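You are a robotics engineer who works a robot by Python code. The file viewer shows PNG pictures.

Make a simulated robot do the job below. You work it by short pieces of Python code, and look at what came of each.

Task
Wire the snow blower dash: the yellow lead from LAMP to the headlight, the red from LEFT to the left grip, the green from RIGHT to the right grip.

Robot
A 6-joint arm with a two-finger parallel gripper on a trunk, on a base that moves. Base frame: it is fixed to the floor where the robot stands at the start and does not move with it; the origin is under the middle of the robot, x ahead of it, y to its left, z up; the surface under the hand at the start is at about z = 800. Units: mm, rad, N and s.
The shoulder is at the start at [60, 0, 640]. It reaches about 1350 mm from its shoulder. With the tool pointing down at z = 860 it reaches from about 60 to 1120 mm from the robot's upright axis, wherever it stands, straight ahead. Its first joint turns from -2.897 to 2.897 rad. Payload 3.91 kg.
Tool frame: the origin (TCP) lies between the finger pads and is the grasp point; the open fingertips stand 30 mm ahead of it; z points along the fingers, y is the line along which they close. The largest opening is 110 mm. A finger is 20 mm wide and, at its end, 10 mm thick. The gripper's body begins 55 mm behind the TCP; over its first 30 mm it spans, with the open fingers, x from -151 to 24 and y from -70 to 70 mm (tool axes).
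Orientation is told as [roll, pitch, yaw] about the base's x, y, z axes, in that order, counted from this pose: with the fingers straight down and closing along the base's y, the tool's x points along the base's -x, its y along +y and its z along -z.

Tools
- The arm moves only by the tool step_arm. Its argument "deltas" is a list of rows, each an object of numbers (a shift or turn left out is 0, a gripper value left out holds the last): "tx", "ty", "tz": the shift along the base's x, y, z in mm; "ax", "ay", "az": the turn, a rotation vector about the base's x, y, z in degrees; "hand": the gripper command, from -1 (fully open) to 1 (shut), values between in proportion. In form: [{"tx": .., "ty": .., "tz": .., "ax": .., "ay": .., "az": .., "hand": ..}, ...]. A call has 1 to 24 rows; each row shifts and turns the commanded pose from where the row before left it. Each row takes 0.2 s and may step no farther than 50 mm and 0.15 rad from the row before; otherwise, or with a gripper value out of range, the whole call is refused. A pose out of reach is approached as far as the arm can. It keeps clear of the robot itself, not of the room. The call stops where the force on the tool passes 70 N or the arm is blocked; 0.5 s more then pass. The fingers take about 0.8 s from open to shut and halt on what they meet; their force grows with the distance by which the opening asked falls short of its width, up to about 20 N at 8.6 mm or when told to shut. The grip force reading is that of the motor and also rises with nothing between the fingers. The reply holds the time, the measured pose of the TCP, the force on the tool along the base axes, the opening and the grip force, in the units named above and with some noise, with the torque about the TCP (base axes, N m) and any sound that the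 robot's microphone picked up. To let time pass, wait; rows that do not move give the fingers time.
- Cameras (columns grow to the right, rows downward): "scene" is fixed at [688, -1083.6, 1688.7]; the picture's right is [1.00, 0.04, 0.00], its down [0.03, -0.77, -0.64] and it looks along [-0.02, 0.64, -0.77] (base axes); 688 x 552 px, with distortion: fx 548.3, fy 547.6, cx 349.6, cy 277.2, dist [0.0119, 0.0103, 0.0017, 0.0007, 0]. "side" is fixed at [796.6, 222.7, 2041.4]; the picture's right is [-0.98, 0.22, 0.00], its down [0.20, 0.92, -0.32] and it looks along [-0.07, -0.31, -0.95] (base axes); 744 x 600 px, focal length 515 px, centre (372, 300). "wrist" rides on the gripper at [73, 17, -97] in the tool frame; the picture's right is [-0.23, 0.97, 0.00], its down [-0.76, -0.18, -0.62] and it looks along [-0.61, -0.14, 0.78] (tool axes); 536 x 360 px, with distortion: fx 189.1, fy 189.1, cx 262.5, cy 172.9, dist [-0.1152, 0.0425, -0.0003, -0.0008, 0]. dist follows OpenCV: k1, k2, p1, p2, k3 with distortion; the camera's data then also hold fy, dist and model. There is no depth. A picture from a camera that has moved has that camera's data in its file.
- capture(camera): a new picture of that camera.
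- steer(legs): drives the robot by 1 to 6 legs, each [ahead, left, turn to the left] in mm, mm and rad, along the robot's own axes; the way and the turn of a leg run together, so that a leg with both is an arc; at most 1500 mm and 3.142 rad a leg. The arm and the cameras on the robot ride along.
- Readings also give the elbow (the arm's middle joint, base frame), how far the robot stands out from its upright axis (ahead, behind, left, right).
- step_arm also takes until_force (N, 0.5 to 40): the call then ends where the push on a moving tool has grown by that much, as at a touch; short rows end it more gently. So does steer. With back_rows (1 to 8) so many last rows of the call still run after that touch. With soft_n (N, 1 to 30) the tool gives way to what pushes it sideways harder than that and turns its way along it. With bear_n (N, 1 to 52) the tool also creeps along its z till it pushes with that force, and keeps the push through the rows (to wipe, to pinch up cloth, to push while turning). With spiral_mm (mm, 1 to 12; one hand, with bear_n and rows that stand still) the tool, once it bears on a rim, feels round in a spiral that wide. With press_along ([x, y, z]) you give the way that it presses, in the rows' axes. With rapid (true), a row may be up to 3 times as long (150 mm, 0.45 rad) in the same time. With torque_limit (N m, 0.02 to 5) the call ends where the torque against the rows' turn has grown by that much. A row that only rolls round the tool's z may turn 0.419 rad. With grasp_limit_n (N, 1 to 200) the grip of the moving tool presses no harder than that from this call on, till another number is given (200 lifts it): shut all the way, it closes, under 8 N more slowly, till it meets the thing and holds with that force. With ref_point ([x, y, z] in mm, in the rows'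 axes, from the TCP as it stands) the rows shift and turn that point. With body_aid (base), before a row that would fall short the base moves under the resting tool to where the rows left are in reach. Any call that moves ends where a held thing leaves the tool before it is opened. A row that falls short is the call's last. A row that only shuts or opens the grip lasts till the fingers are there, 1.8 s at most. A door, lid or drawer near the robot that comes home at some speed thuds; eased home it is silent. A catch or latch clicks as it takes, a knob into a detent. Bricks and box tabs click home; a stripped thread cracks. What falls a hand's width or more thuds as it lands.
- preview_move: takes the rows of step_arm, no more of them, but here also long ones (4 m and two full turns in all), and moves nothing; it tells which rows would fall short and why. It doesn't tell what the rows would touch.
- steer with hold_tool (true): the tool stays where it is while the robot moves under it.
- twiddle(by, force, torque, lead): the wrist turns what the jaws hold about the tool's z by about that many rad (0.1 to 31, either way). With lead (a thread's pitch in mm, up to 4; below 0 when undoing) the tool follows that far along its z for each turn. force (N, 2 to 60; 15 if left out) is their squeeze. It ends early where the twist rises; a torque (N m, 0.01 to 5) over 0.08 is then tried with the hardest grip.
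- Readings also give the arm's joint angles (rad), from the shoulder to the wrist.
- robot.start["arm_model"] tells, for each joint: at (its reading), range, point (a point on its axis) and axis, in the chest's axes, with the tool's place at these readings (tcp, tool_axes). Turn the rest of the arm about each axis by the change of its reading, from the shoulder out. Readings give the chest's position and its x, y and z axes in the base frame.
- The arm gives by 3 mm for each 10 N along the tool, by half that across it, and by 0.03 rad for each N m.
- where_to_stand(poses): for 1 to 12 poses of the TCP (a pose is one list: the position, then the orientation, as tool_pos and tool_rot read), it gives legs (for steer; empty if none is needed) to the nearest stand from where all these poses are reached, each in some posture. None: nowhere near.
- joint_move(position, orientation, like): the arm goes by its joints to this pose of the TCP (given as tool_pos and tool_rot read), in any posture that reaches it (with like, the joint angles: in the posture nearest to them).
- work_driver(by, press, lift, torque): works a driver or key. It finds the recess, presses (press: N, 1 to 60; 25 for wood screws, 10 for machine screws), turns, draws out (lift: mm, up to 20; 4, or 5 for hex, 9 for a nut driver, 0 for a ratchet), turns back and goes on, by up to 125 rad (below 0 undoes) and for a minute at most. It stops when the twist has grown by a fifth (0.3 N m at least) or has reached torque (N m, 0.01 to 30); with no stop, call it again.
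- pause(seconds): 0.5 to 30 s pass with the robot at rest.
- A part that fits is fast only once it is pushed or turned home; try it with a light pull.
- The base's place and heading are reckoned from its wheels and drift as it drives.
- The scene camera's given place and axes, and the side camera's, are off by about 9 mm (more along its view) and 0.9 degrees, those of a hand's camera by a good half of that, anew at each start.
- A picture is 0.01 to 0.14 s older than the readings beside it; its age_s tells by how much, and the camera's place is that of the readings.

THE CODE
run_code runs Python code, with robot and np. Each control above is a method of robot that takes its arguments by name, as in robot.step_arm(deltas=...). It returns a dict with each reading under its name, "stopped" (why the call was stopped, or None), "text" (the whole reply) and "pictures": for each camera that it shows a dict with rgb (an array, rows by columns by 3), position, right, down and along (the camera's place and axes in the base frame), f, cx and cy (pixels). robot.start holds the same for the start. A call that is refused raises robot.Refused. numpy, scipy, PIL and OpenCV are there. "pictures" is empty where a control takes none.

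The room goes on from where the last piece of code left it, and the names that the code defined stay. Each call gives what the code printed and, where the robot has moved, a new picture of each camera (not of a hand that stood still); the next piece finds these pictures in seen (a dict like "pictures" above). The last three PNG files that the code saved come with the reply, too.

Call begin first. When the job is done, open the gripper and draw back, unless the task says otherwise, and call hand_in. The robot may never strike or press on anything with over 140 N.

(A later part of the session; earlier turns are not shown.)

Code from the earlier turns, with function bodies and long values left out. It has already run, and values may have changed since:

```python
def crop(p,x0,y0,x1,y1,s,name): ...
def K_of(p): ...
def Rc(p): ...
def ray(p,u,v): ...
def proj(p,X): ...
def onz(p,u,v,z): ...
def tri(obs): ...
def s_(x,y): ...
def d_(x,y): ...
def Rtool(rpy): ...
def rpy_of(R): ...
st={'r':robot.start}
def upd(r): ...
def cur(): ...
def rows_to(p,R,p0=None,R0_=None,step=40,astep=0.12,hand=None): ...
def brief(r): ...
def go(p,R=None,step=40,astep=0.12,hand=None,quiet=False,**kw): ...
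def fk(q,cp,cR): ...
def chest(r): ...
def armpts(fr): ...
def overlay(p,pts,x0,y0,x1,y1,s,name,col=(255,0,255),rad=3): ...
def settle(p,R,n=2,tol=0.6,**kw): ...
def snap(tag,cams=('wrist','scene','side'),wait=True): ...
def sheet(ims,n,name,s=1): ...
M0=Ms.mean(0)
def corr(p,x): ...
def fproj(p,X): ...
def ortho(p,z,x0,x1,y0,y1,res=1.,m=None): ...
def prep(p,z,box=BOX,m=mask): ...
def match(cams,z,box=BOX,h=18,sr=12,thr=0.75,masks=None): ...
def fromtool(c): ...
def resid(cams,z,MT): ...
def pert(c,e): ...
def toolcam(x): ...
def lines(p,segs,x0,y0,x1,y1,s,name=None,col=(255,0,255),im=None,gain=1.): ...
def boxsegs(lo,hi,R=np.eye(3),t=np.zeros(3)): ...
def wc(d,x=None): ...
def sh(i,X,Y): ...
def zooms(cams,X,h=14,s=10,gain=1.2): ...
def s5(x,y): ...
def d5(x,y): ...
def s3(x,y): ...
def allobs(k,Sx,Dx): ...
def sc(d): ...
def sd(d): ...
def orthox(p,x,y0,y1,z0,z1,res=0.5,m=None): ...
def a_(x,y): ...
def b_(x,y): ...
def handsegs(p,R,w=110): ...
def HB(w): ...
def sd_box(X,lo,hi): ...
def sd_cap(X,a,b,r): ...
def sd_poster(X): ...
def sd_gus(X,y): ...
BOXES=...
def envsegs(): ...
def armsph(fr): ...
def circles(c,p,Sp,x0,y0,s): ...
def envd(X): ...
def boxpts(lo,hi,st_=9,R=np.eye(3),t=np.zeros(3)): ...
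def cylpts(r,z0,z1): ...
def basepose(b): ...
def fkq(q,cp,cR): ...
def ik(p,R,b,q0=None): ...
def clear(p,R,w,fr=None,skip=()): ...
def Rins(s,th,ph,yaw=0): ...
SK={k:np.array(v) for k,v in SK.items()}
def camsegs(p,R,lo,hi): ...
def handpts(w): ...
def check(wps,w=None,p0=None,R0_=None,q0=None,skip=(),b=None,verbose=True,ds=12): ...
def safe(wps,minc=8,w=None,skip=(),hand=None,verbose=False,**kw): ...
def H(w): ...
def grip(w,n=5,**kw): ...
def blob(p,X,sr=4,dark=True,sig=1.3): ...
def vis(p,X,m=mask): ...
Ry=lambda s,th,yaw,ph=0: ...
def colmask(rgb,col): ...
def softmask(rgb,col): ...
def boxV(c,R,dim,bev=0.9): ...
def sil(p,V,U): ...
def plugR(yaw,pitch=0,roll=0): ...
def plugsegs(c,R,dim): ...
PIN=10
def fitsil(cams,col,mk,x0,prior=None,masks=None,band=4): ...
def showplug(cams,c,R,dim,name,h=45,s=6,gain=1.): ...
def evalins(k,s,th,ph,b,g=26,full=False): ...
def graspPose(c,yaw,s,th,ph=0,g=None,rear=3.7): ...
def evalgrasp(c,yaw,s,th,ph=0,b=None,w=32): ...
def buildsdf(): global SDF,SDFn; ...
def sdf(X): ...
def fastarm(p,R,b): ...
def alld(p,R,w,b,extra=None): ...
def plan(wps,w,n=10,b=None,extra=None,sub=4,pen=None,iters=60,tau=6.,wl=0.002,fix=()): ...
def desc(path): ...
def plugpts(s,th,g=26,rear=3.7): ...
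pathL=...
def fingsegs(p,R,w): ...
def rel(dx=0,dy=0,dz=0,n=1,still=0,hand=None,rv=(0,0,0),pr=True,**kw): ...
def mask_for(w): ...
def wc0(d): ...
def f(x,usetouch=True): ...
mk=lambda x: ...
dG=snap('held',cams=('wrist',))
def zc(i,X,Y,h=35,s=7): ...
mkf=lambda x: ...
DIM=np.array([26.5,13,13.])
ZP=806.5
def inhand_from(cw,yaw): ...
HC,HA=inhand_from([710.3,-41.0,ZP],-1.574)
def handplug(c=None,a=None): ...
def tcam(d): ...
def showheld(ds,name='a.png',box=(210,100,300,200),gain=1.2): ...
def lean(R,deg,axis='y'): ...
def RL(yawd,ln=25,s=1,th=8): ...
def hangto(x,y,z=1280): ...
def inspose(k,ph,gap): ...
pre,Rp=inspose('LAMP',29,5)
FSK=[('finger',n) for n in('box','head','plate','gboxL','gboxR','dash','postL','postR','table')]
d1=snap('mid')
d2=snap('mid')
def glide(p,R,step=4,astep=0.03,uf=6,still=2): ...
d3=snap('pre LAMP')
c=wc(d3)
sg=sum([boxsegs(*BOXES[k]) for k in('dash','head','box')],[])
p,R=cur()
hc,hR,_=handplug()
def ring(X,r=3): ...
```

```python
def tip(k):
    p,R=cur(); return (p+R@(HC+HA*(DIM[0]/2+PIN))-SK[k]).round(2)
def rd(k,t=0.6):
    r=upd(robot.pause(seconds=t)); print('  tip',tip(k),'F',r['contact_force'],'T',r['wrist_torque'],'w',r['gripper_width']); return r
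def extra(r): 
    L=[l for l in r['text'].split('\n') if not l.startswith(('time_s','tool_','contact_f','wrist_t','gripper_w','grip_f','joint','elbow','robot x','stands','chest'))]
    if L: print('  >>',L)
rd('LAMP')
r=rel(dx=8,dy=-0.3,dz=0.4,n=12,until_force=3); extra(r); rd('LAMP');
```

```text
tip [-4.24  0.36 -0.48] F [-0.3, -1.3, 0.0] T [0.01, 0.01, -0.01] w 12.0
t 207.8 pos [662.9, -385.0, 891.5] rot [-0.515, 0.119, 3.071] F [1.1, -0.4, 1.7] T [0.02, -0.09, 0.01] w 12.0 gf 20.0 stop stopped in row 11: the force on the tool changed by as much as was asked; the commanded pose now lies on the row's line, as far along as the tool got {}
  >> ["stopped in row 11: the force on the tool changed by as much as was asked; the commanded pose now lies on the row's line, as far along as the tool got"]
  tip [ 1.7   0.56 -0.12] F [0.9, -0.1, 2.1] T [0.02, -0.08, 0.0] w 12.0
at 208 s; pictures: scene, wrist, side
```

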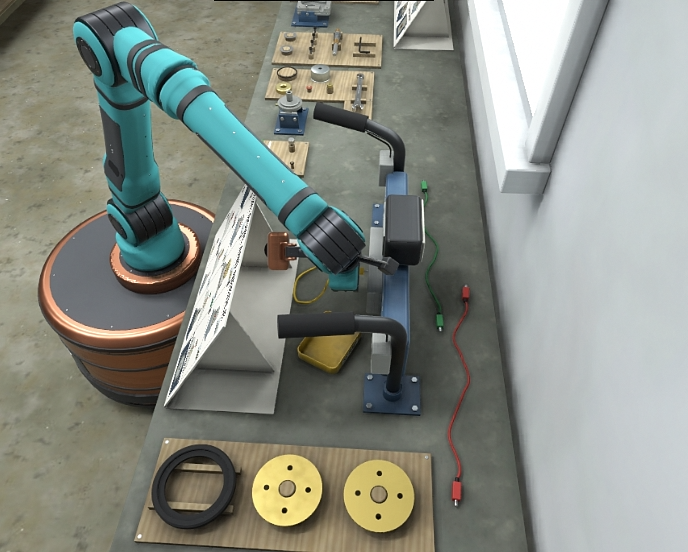

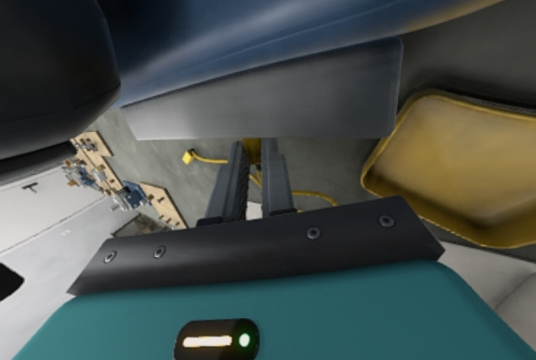

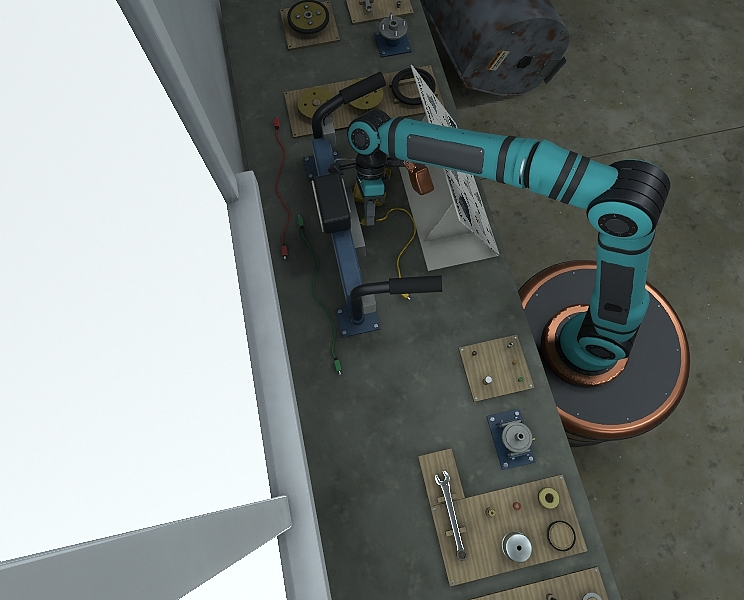

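```python
r=rel(dx=2.5,dz=0.6,n=4,until_force=5); extra(r); rd('LAMP')
if not r['stopped']:
    r=rel(dx=3,n=4,until_force=6); extra(r); rd('LAMP')
```

```text
t 210.0 pos [664.8, -385.2, 892.3] rot [-0.515, 0.117, 3.073] F [-0.6, -0.1, 1.1] T [-0.03, -0.07, 0.03] w 12.0 gf 19.7 stop stopped in row 4: the force on the tool changed by as much as was asked; the commanded pose now lies on the row's line, as far along as the tool got {}
  >> ["stopped in row 4: the force on the tool changed by as much as was asked; the commanded pose now lies on the row's line, as far along as the tool got"]
  tip [3.7  0.46 0.68] F [0.1, 0.2, 1.3] T [0.05, -0.07, 0.03] w 12.0
at 211 s; pictures: scene, wrist, side
```

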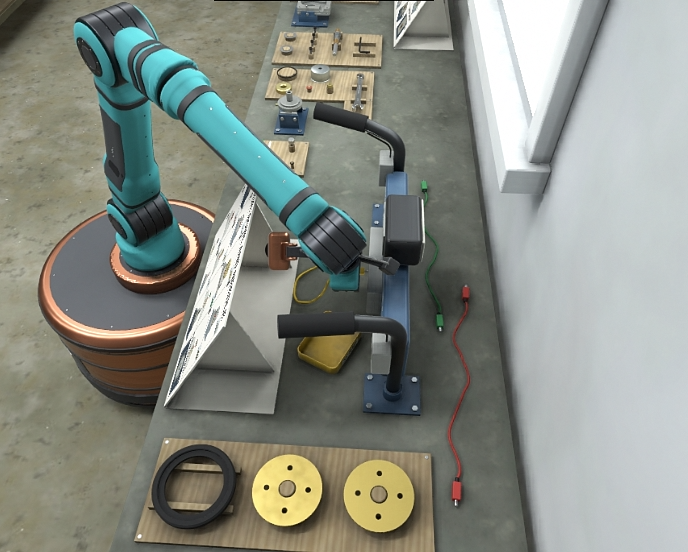

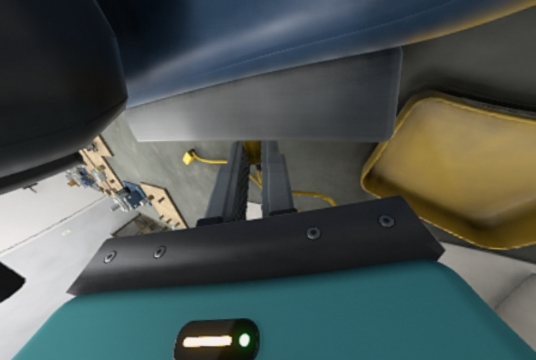

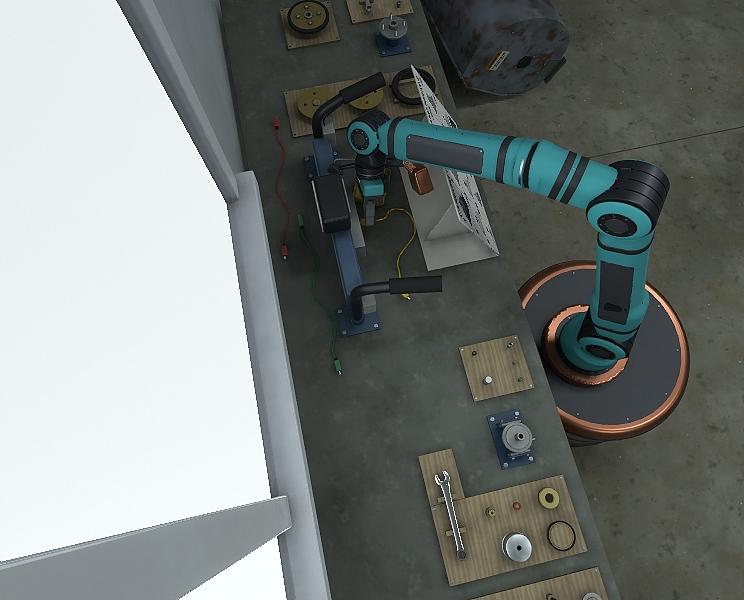

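```python
for i in range(5):
    r=rel(dx=2,dz=0.1,n=3,until_force=12,pr=False); print(r['contact_force'],r['tool_pos']); extra(r); r2=rd('LAMP'); extra(r2)
    if r['stopped'] or r2['contact_force'][0]<-10: break
```

```text
[-5.0, 0.2, 1.0] [665.8, -384.1, 890.4]
  tip [ 4.67  1.59 -1.39] F [-5.2, 0.2, 1.6] T [0.0, 0.09, 0.11] w 12.0
  >> ['mean force: [-5.47, 0.37, 1.59]']
[-9.0, 0.4, 0.8] [665.5, -386.4, 891.3]
  tip [ 4.47 -0.69 -0.51] F [-9.2, 0.5, 1.2] T [0.03, 0.18, 0.13] w 12.0
  >> ['mean force: [-9.32, 0.17, 1.23]']
[-13.0, 1.4, 0.7] [667.3, -385.5, 890.1]
  tip [ 6.01  0.3  -1.84] F [-12.5, 1.1, 0.5] T [0.0, 0.29, 0.17] w 12.0
  >> ['mean force: [-12.52, 0.8, 0.7]']
at 215 s; pictures: scene, wrist, side
```

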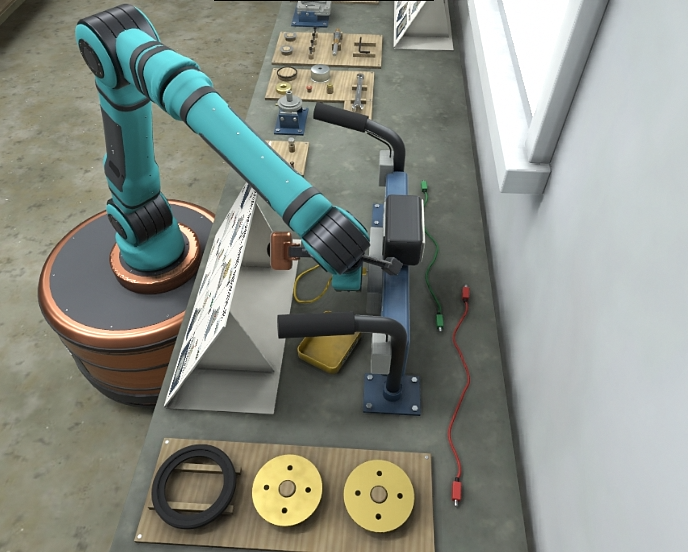

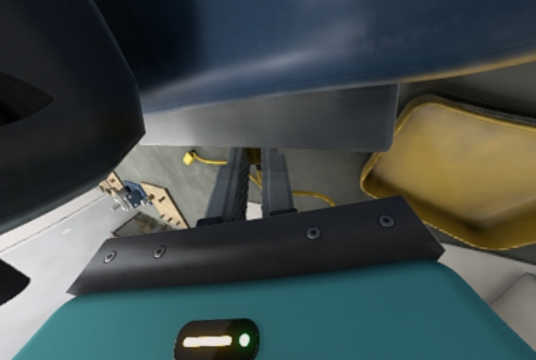

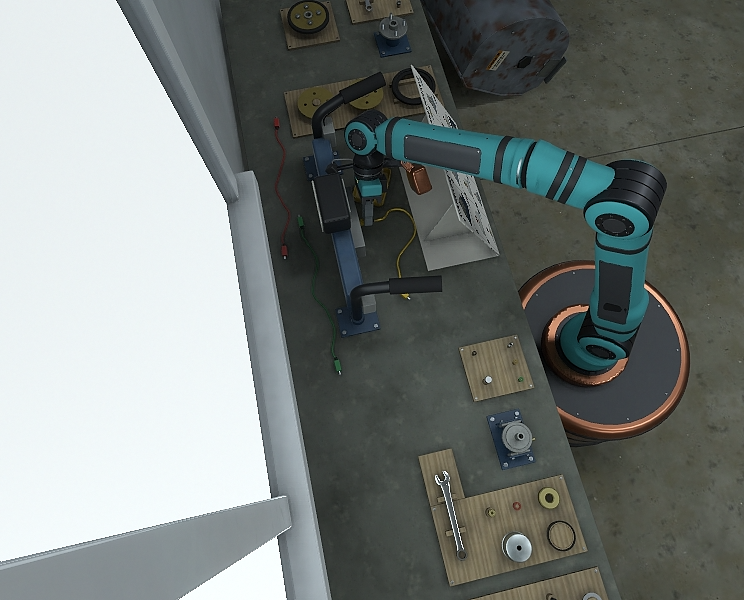

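```python
d4=snap('push'); 
def plugw(d):
    p=np.array(d['r']['tool_pos']);R=Rtool(d['r']['tool_rot']);hc,hR,_=handplug(); return plugsegs(p+R@hc,R@hR,DIM)
o=[]
for d in(d3,d4):
    o.append(lines(sc(d),[],345,255,385,290,14,gain=1.6)); o.append(lines(sd(d),[],345,203,385,238,14,gain=2.5))
sheet(o,2,'a.png')
sheet([lines(wc(d),boxsegs(*BOXES['box'])+plugw(d),100,60,420,220,5,gain=1.6) for d in(d3,d4)],1,'b.png')
for d in(d3,d4):
    r=d['r']; p,R,_=fk(r['joint angles'],*chest(r)); print(r['tool_pos'],r['tool_rot'],p,d['wrist']['position']-Rtool(r['tool_rot'])@M0)
```

```text
[656.9, -385.3, 891.2] [-0.515, 0.117, 3.073] [ 654.373 -386.923  891.801] [ 656.241 -386.187  891.011]
[667.5, -385.5, 890.1] [-0.514, 0.109, 3.078] [ 664.862 -386.387  893.677] [ 664.346 -386.021  891.566]
at 216 s; pictures: scene, wrist, side, a.png, b.png
```

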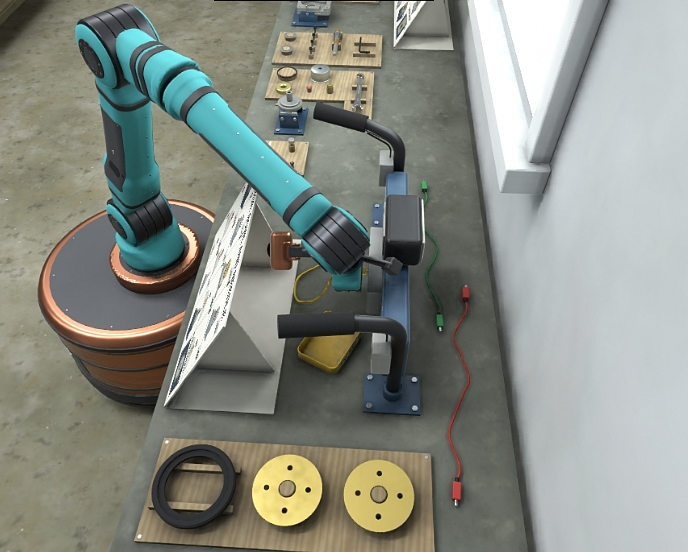

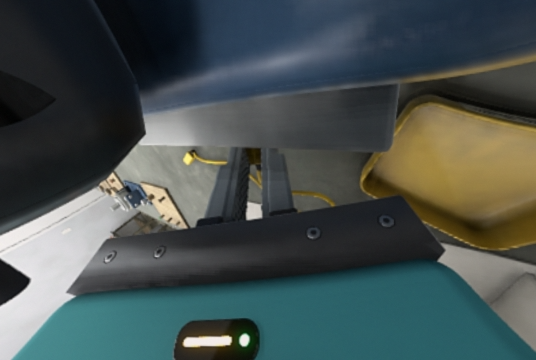

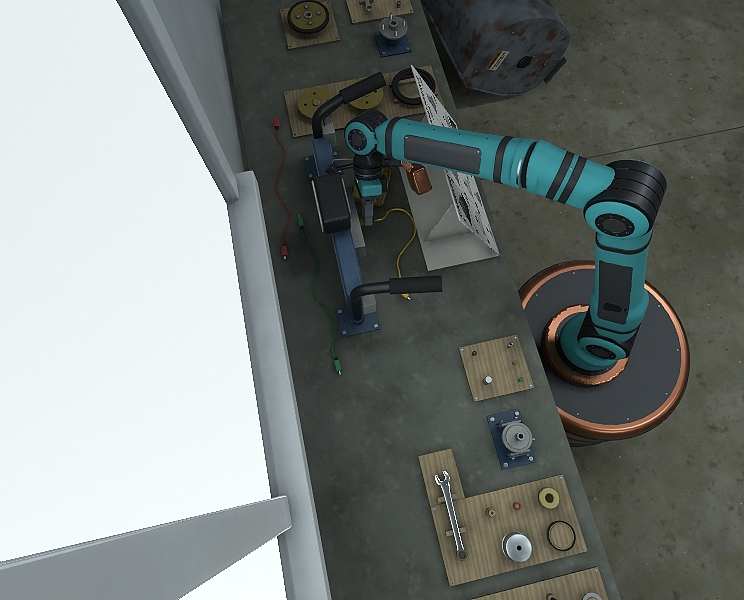

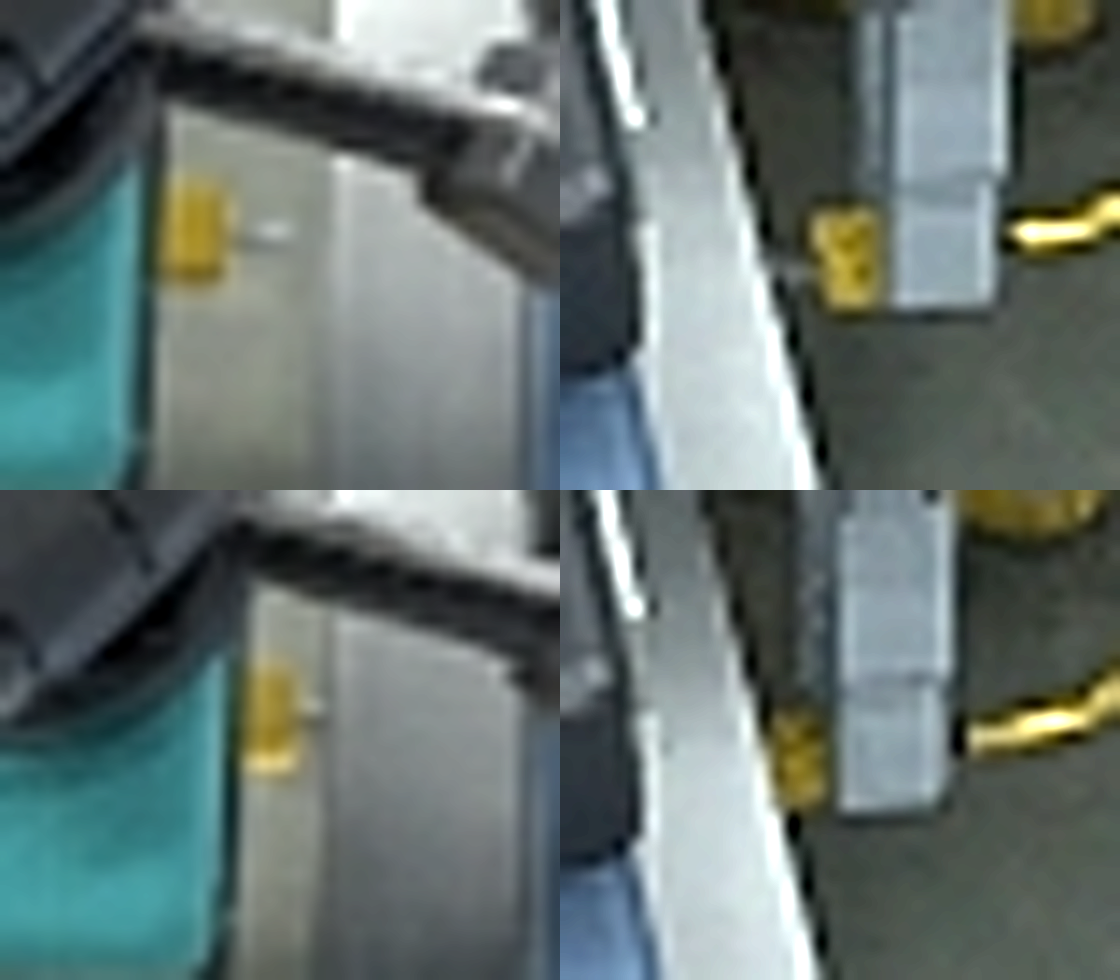

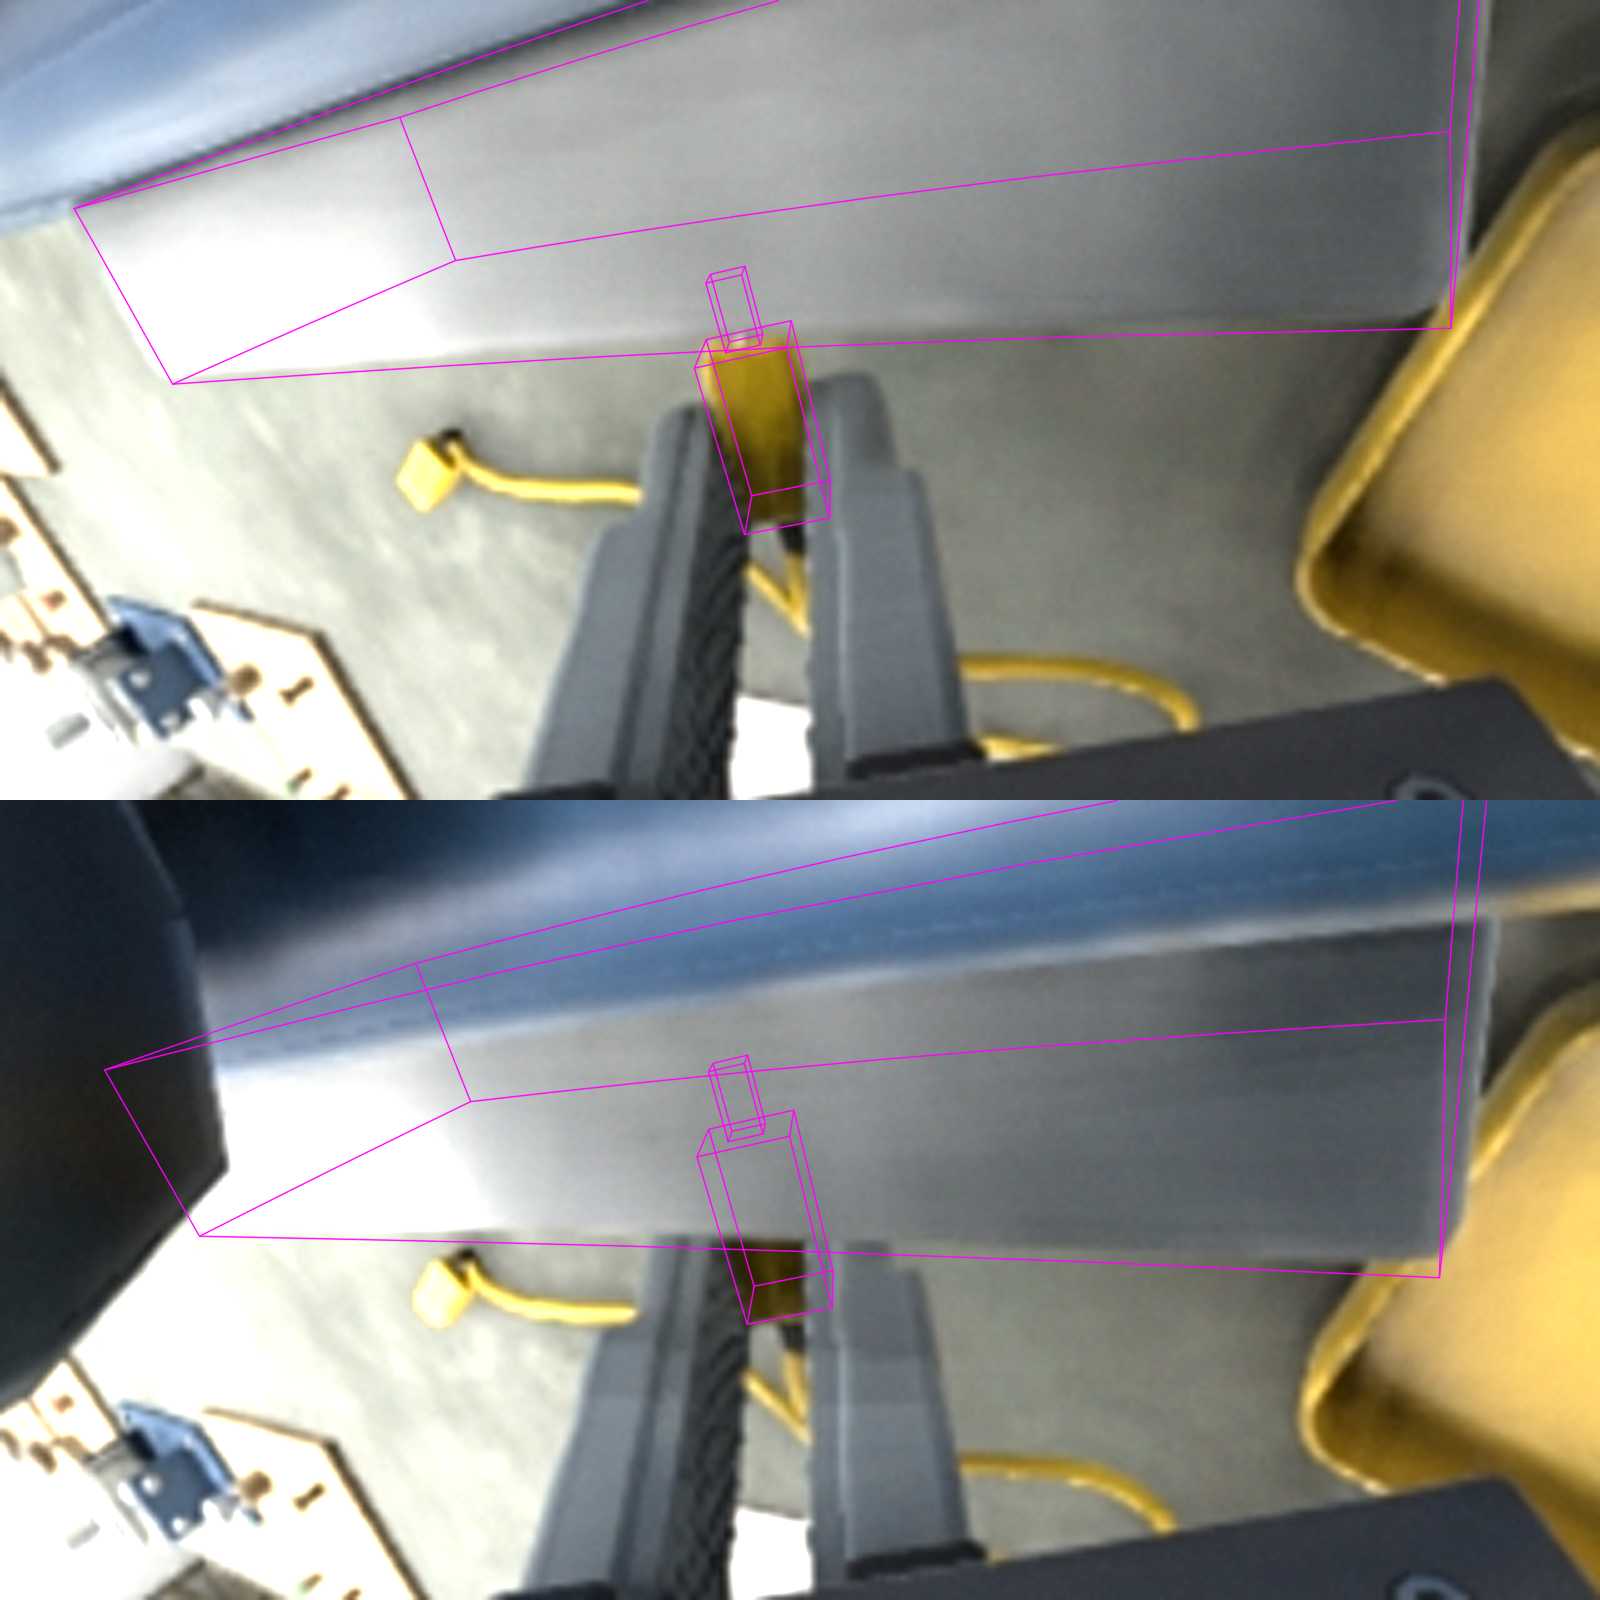

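```python
def pushin(k,n=8,dx=1.5,fmax=24):
    for i in range(n):
        r=rel(dx=dx,n=2,still=3,pr=False); extra(r); print('F',r['contact_force'],'T',r['wrist_torque'],'tip',tip(k),'w',r['gripper_width'])
        if r['stopped'] or r['contact_force'][0]<-fmax: break
    return r
pushin('LAMP',5,fmax=22)
d5=snap('push')
def gapview(ds,k,name='a.png'):
    o=[]
    for d in ds:
        for c,g in((sc(d),1.6),(sd(d),2.5)):
            u,v=np.round(fproj(c,SK[k]-[12,0,0])).astype(int); o.append(lines(c,[],u-20,v-17,u+20,v+18,14,gain=g))
    sheet(o,2,name)
gapview([d4,d5],'LAMP')
```

```text
>> ['mean force: [-9.73, 0.59, 3.04]', 'heard: snap']
F [-9.9, 0.6, 2.4] T [0.01, 0.15, 0.13] tip [9.07 1.31 0.59] w 12.0
  >> ['mean force: [-10.75, 1.29, 3.34]']
F [-10.6, 1.3, 3.1] T [0.07, 0.21, 0.15] tip [9.53 1.3  0.69] w 12.0
  >> ['mean force: [-18.18, 0.9, 3.75]']
F [-18.5, 0.5, 4.4] T [0.08, 0.4, 0.25] tip [ 9.54  0.6  -0.83] w 12.0
  >> ['mean force: [-23.05, 1.38, 4.46]']
F [-23.4, 1.2, 4.5] T [0.08, 0.49, 0.36] tip [ 9.65  0.54 -0.83] w 12.0
at 220 s; pictures: scene, wrist, side, a.png
```

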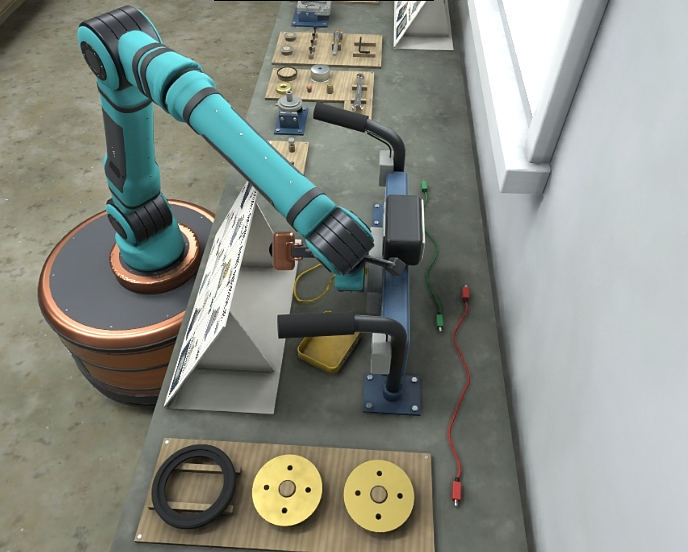

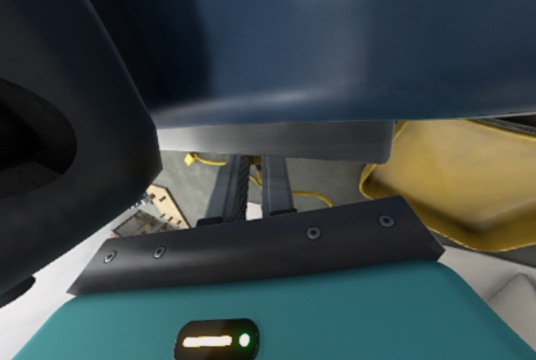

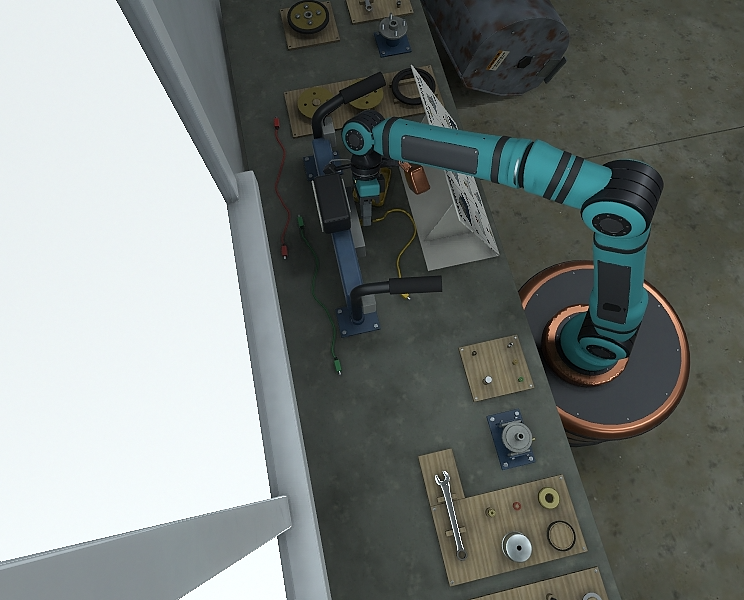

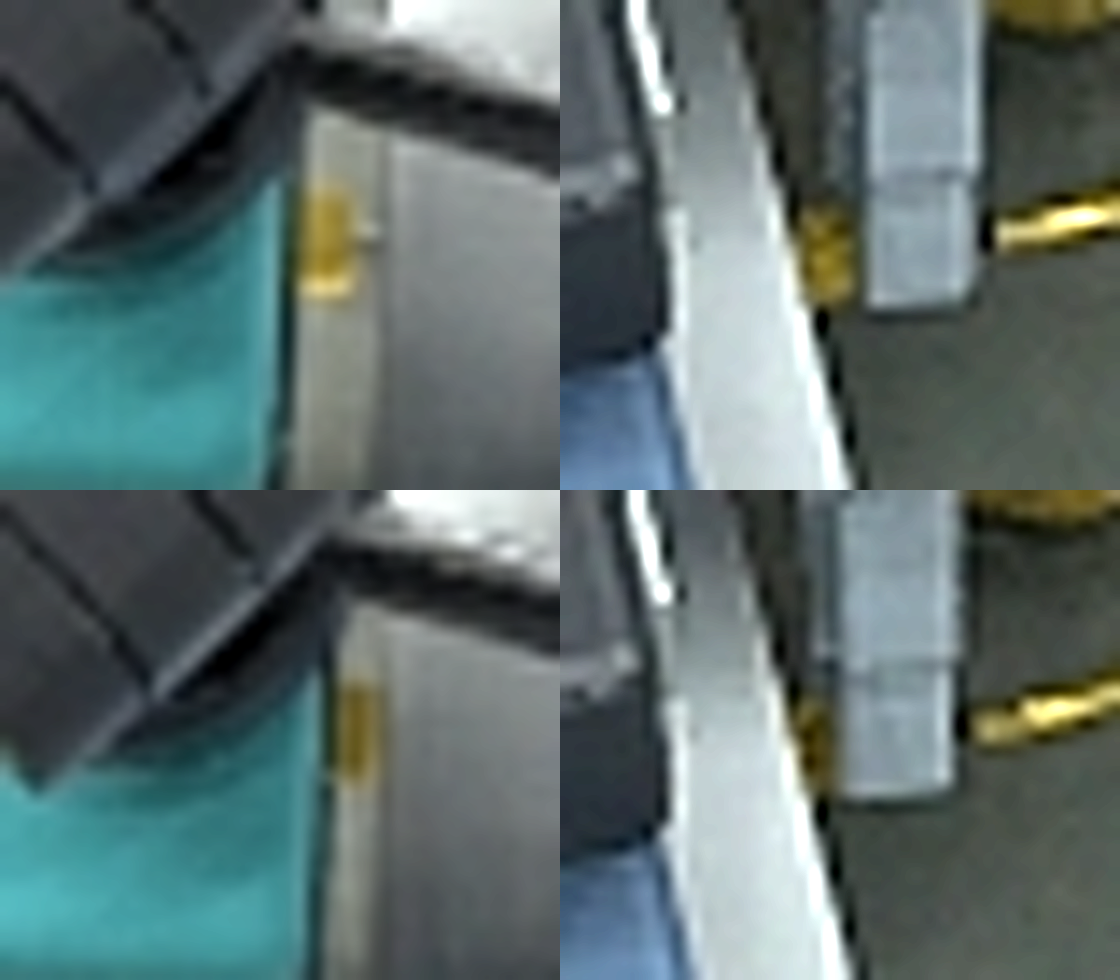

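```python
def unload(k,target=2.5,dirx=-1):
    for i in range(10):
        F=st['r']['contact_force']; F=meanF(st['r'])
        if F[0]>target-1: break
        dx=-min(3,max(0.5,(target-F[0])/5.5))
        r=rel(dx=dx,dz=float(np.clip(F[2]*0.08,-.3,.3)),dy=float(np.clip(F[1]*0.08,-.3,.3)),n=2,still=4,pr=False); extra(r); print('dx',round(dx,2),'tip',tip(k))
def meanF(r):
    for k,v in r.items():
        if 'mean' in k: return np.array(v,float)
    return np.array(r['contact_force'],float)
unload('LAMP',3)
d6=snap('pull'); gapview([d5,d6],'LAMP')
```

```text
>> ['mean force: [-16.21, 0.62, 3.57]']
dx -3 tip [ 9.65  0.58 -0.82]
  >> ['mean force: [-4.69, 0.44, 0.63]']
dx -3 tip [ 9.6   0.61 -0.78]
  >> ['mean force: [3.64, -0.3, 1.4]']
dx -1.4 tip [ 8.13 -1.12 -0.28]
at 225 s; pictures: scene, wrist, side, a.png
```

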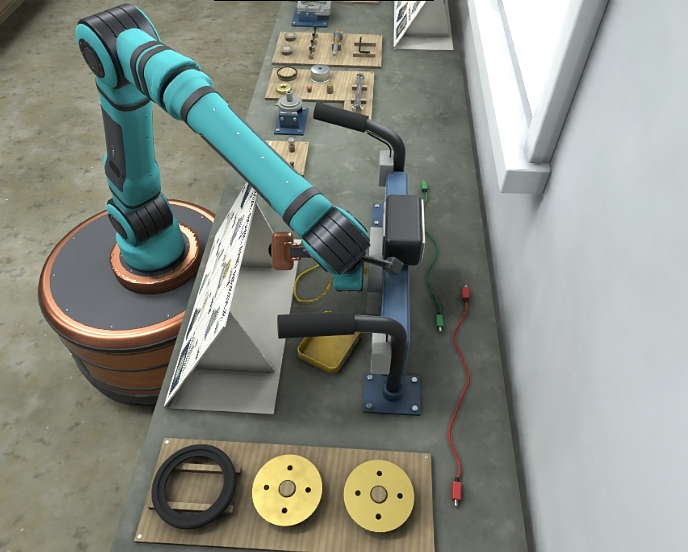

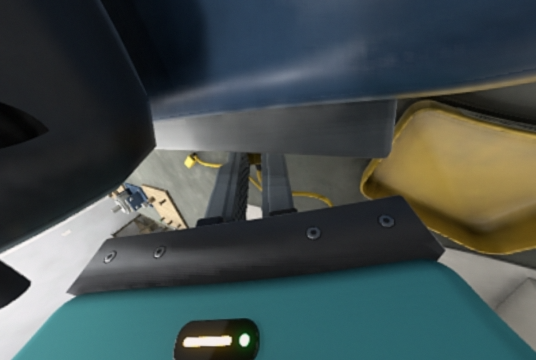

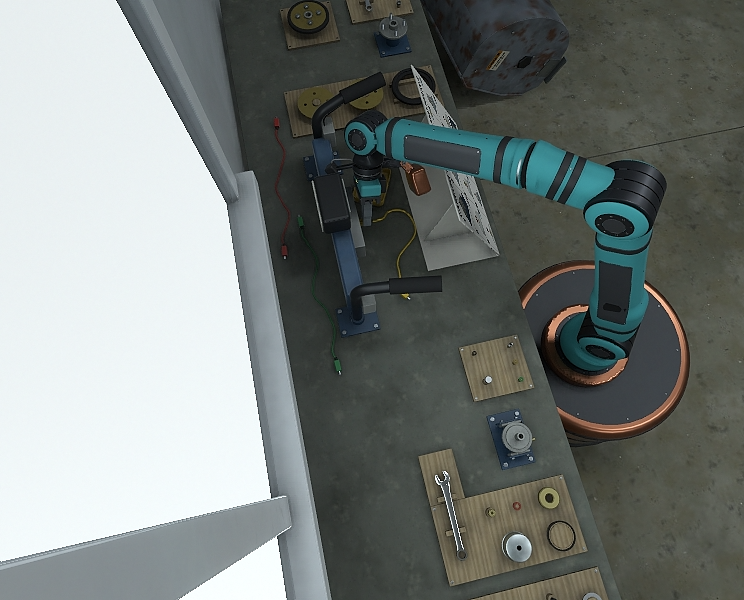

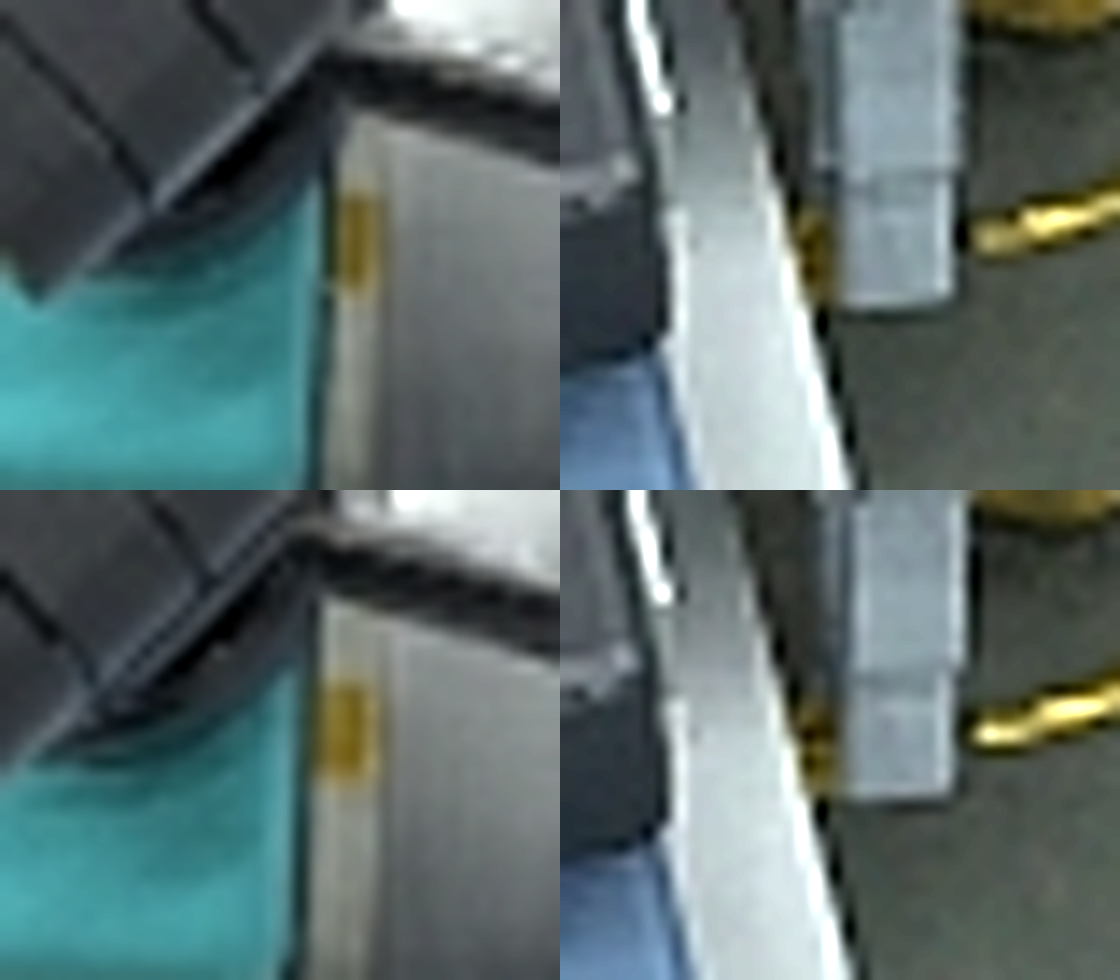

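```python
r=rel(dx=1.2,n=2,still=3); extra(r)
r=grip(26); extra(r)
p,R=cur()
out=[(p-R[:,2]*22+[-4,0,0],R),(np.array([655,-436,915.]),pathL[7][1])]+pathL[6::-1]
check(out,skip=FSK)
```

```text
t 225.9 pos [669.2, -386.7, 891.4] rot [-0.515, 0.118, 3.07] F [0.8, 0.5, 1.1] T [0.04, -0.06, -0.02] w 11.9 gf 20.1 stop None {}
  >> ['mean force: [1.33, 0.21, 1.95]']
t 227.3 pos [669.2, -386.4, 891.0] rot [-0.509, 0.119, 3.072] F [0.1, -0.4, 0.0] T [-0.03, -0.03, 0.03] w 26.2 gf 0.0 stop None {}
  >> ['mean force: [0.11, -0.16, 0.55]']
leg 0 [ 662. -397.  910.] (15.7, 'cam', 'head', np.float64(0.5)) q [0.71 0.3  0.   1.55 0.47 1.53 2.39]
leg 1 [ 655. -436.  915.] (17.0, 'copper', 'poster', np.float64(0.29)) q [0.74 0.35 0.   1.46 0.4  1.62 1.98]
leg 2 [ 647. -441.  934.] (21.1, 'cam', 'head', np.float64(0.5)) q [0.76 0.33 0.   1.46 0.44 1.62 1.66]
leg 3 [ 641. -426.  952.] (29.6, 'copper', 'gus2', np.float64(0.2)) q [0.75 0.3  0.   1.46 0.41 1.65 1.44]
leg 4 [ 628. -403.  972.] (28.4, 'body', 'head', np.float64(0.67)) q [0.72 0.25 0.   1.49 0.36 1.64 1.3 ]
leg 5 [ 627. -380.  995.] (30.5, 'body', 'plate', np.float64(0.33)) q [0.67 0.22 0.   1.48 0.28 1.66 1.21]
leg 6 [ 623. -360. 1027.] (40.7, 'copper', 'poster', np.float64(0.25)) q [0.63 0.18 0.   1.46 0.21 1.66 1.18]
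leg 7 [ 619. -344. 1063.] (47.4, 'copper', 'poster', np.float64(0.5)) q [0.6  0.14 0.   1.43 0.15 1.67 1.18]
leg 8 [ 615. -330. 1100.] (57.7, 'copper', 'poster', np.float64(0.25)) q [0.58 0.11 0.   1.4  0.13 1.69 1.18]
at 227 s; pictures: scene, wrist, side
```

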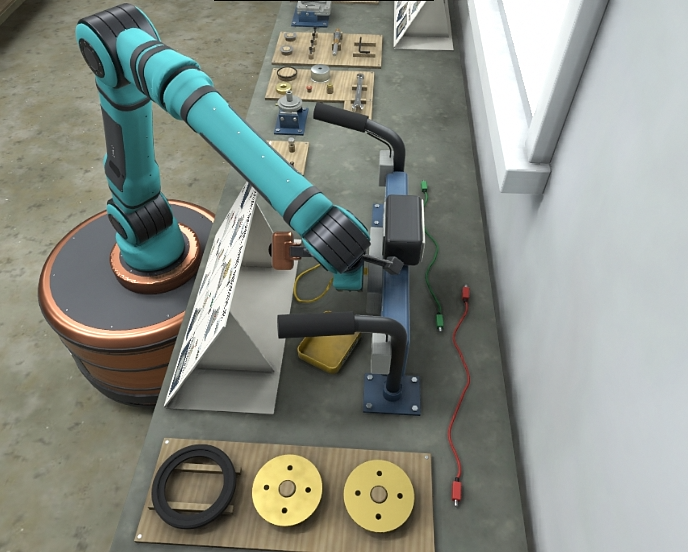

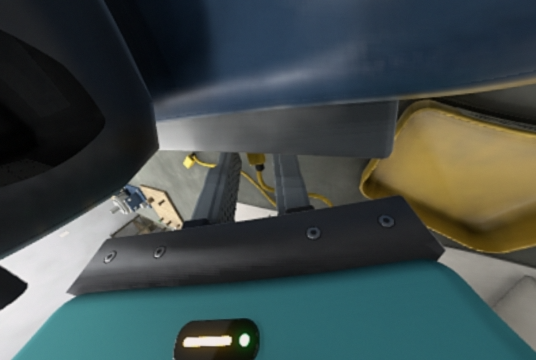

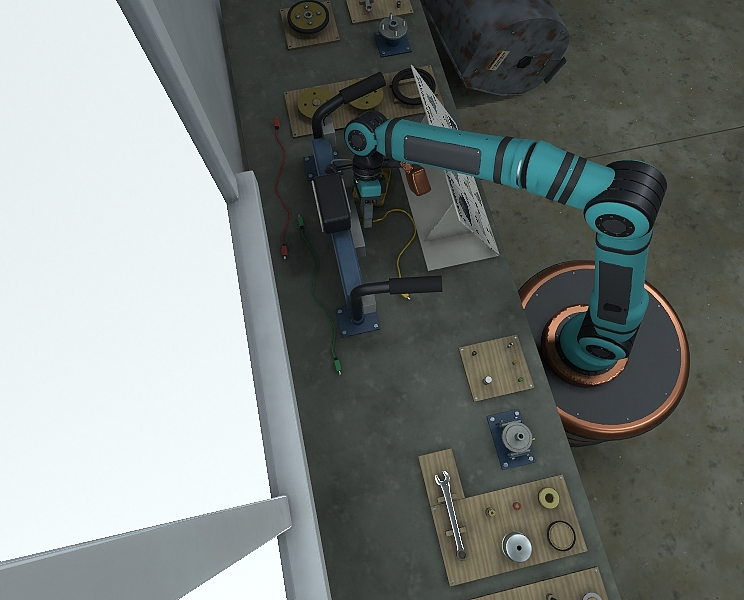

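```python
glide(*out[0]); glide(*out[1],step=5)
safe(out[2:6],step=12,astep=0.05,skip=FSK)
dA=snap('look p2')
safe([([625,-300,985],Rins(1,12,0,np.pi/2))],step=15)
dB=snap('look p2')
cams=[wc(dA),wc(dB)]
sheet([dA['wrist']['rgb'],dB['wrist']['rgb']],2,'a.png',1.5)
print(onz(sc(dB),333,226,ZP))
```

```text
t 229.1 pos [664.0, -396.4, 910.4] rot [-0.509, 0.119, 3.072] F [-1.0, 0.2, 0.6] T [0.03, -0.01, 0.05] w 26.2 gf 0.0 stop None {}
t 232.5 pos [654.5, -435.2, 913.5] rot [-0.44, 0.234, -2.817] F [1.0, 0.3, 0.2] T [0.01, -0.01, -0.04] w 26.2 gf 0.0 stop None {}
min clearance (20.6, 'cam', 'head', np.float64(0.5))
t 238.5 pos [628.9, -380.9, 994.0] rot [-0.097, 0.343, -1.903] F [0.5, -0.2, 0.4] T [-0.01, 0.02, 0.03] w 26.2 gf 0.1 stop None {}
min clearance (35.4, 'body', 'plate', np.float64(1.0))
t 240.7 pos [626.4, -301.7, 983.7] rot [-0.004, 0.21, -1.576] F [-0.4, -0.7, 0.8] T [0.01, -0.01, -0.01] w 26.2 gf 0.1 stop None {}
[ 611.032 -187.534  806.5  ]
at 241 s; pictures: scene, wrist, side, a.png
```

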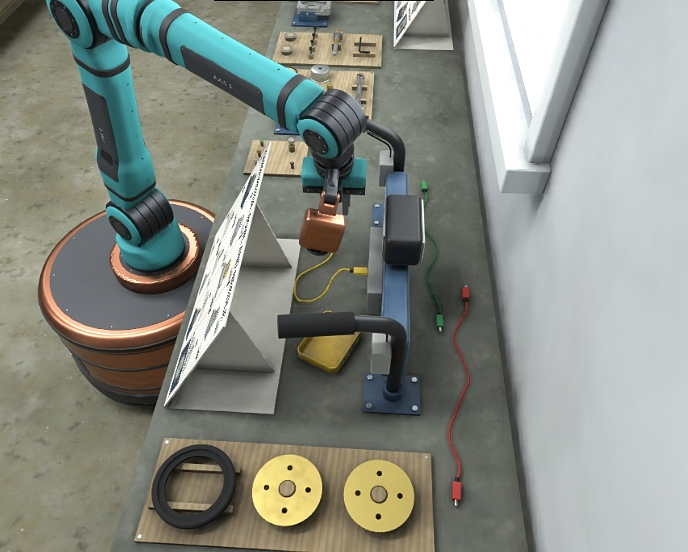

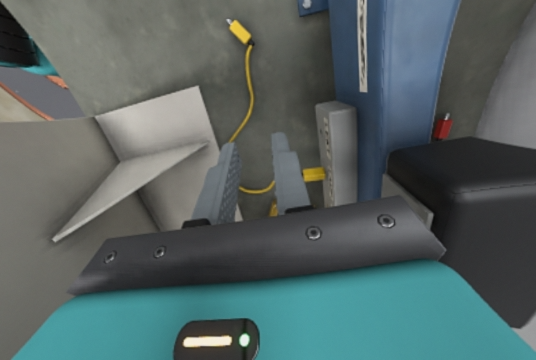

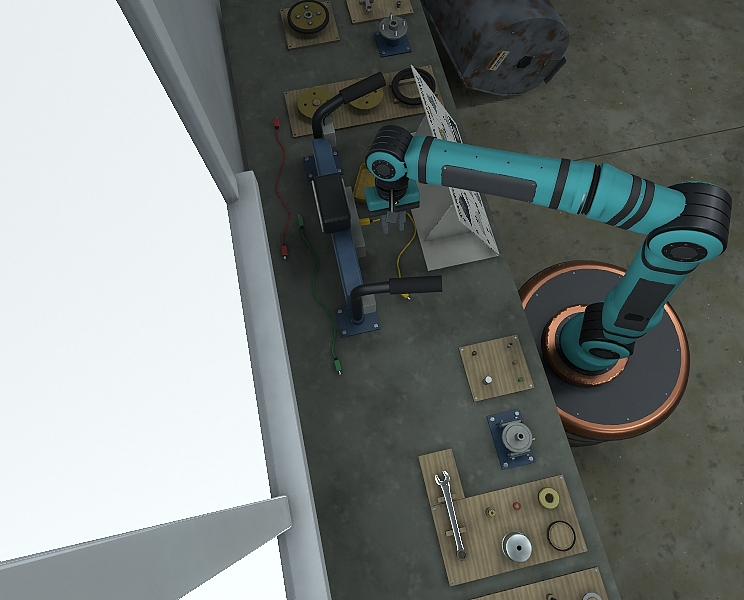

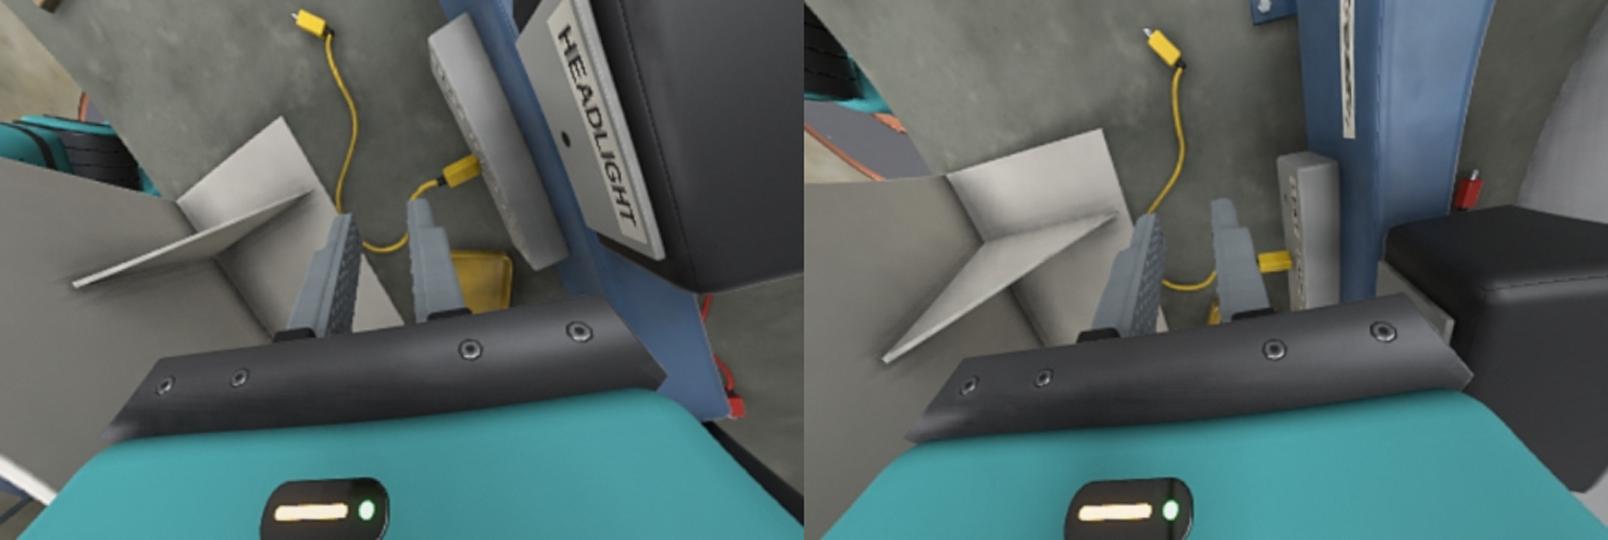

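```python
c0=onz(cams[1],239,32,ZP); print(c0)
mkf=lambda x:(np.r_[x[:2],ZP],plugR(x[2]),DIM)
x,e=fitsil(cams,'y',mkf,[*c0[:2],2.1]); print(x,np.degrees(x[2]),e)
mk6=lambda x:(x[:3],plugR(*x[3:6]),DIM)
x6,e=fitsil(cams,'y',mk6,[*x[:2],ZP,x[2],0,0]); print(x6,e)
showplug(cams,*mkf(x),'a.png',h=28,s=10)
c2=np.r_[x[:2],ZP];y2=x[2]
for by in(-1,60,130,200):
    o=[(evalgrasp(c2,y2,s,th,ph,[3,by,0],w=28),s,th,ph) for s in(1,-1) for th in(0,4,8,12,16,20) for ph in(-6,0,6)]; o.sort(key=lambda o:-o[0][0]); print(by,o[:3],[a for a in o if a[3]==0][:2])
```

```text
[ 618.469 -182.914  806.5  ]
[ 619.71  -183.087    2.173] 124.50678035362685 0.1595866408373042
[ 619.783 -183.235  806.74     2.185   -0.134   -0.01 ] 0.16114178191963605
-1 [((8.3, 'arm', 'poster'), -1, 8, -6), ((7.3, 'arm', 'gripL'), -1, 12, 0), ((4.6, 'cam', 'box'), -1, 16, 0)] [((7.3, 'arm', 'gripL'), -1, 12, 0), ((4.6, 'cam', 'box'), -1, 16, 0)]
60 [((14.5, 'arm', 'gripL'), -1, 8, -6), ((11.0, 'arm', 'poster'), -1, 12, -6), ((8.0, 'arm', 'gripL'), -1, 12, 0)] [((8.0, 'arm', 'gripL'), -1, 12, 0), ((4.6, 'cam', 'box'), -1, 16, 0)]
130 [((20.0, 'arm', 'poster'), -1, 12, -6), ((15.2, 'arm', 'gripL'), -1, 8, -6), ((13.3, 'cam', 'box'), -1, 16, -6)] [((9.0, 'arm', 'gripL'), -1, 12, 0), ((4.6, 'cam', 'box'), -1, 16, 0)]
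200 [((17.2, 'arm', 'gripL'), -1, 12, -6), ((13.3, 'cam', 'box'), -1, 16, -6), ((12.5, 'arm', 'gripL'), -1, 8, -6)] [((4.6, 'cam', 'box'), -1, 16, 0), ((1.7, 'arm', 'gripL'), -1, 12, 0)]
at 241 s; pictures: a.png
```

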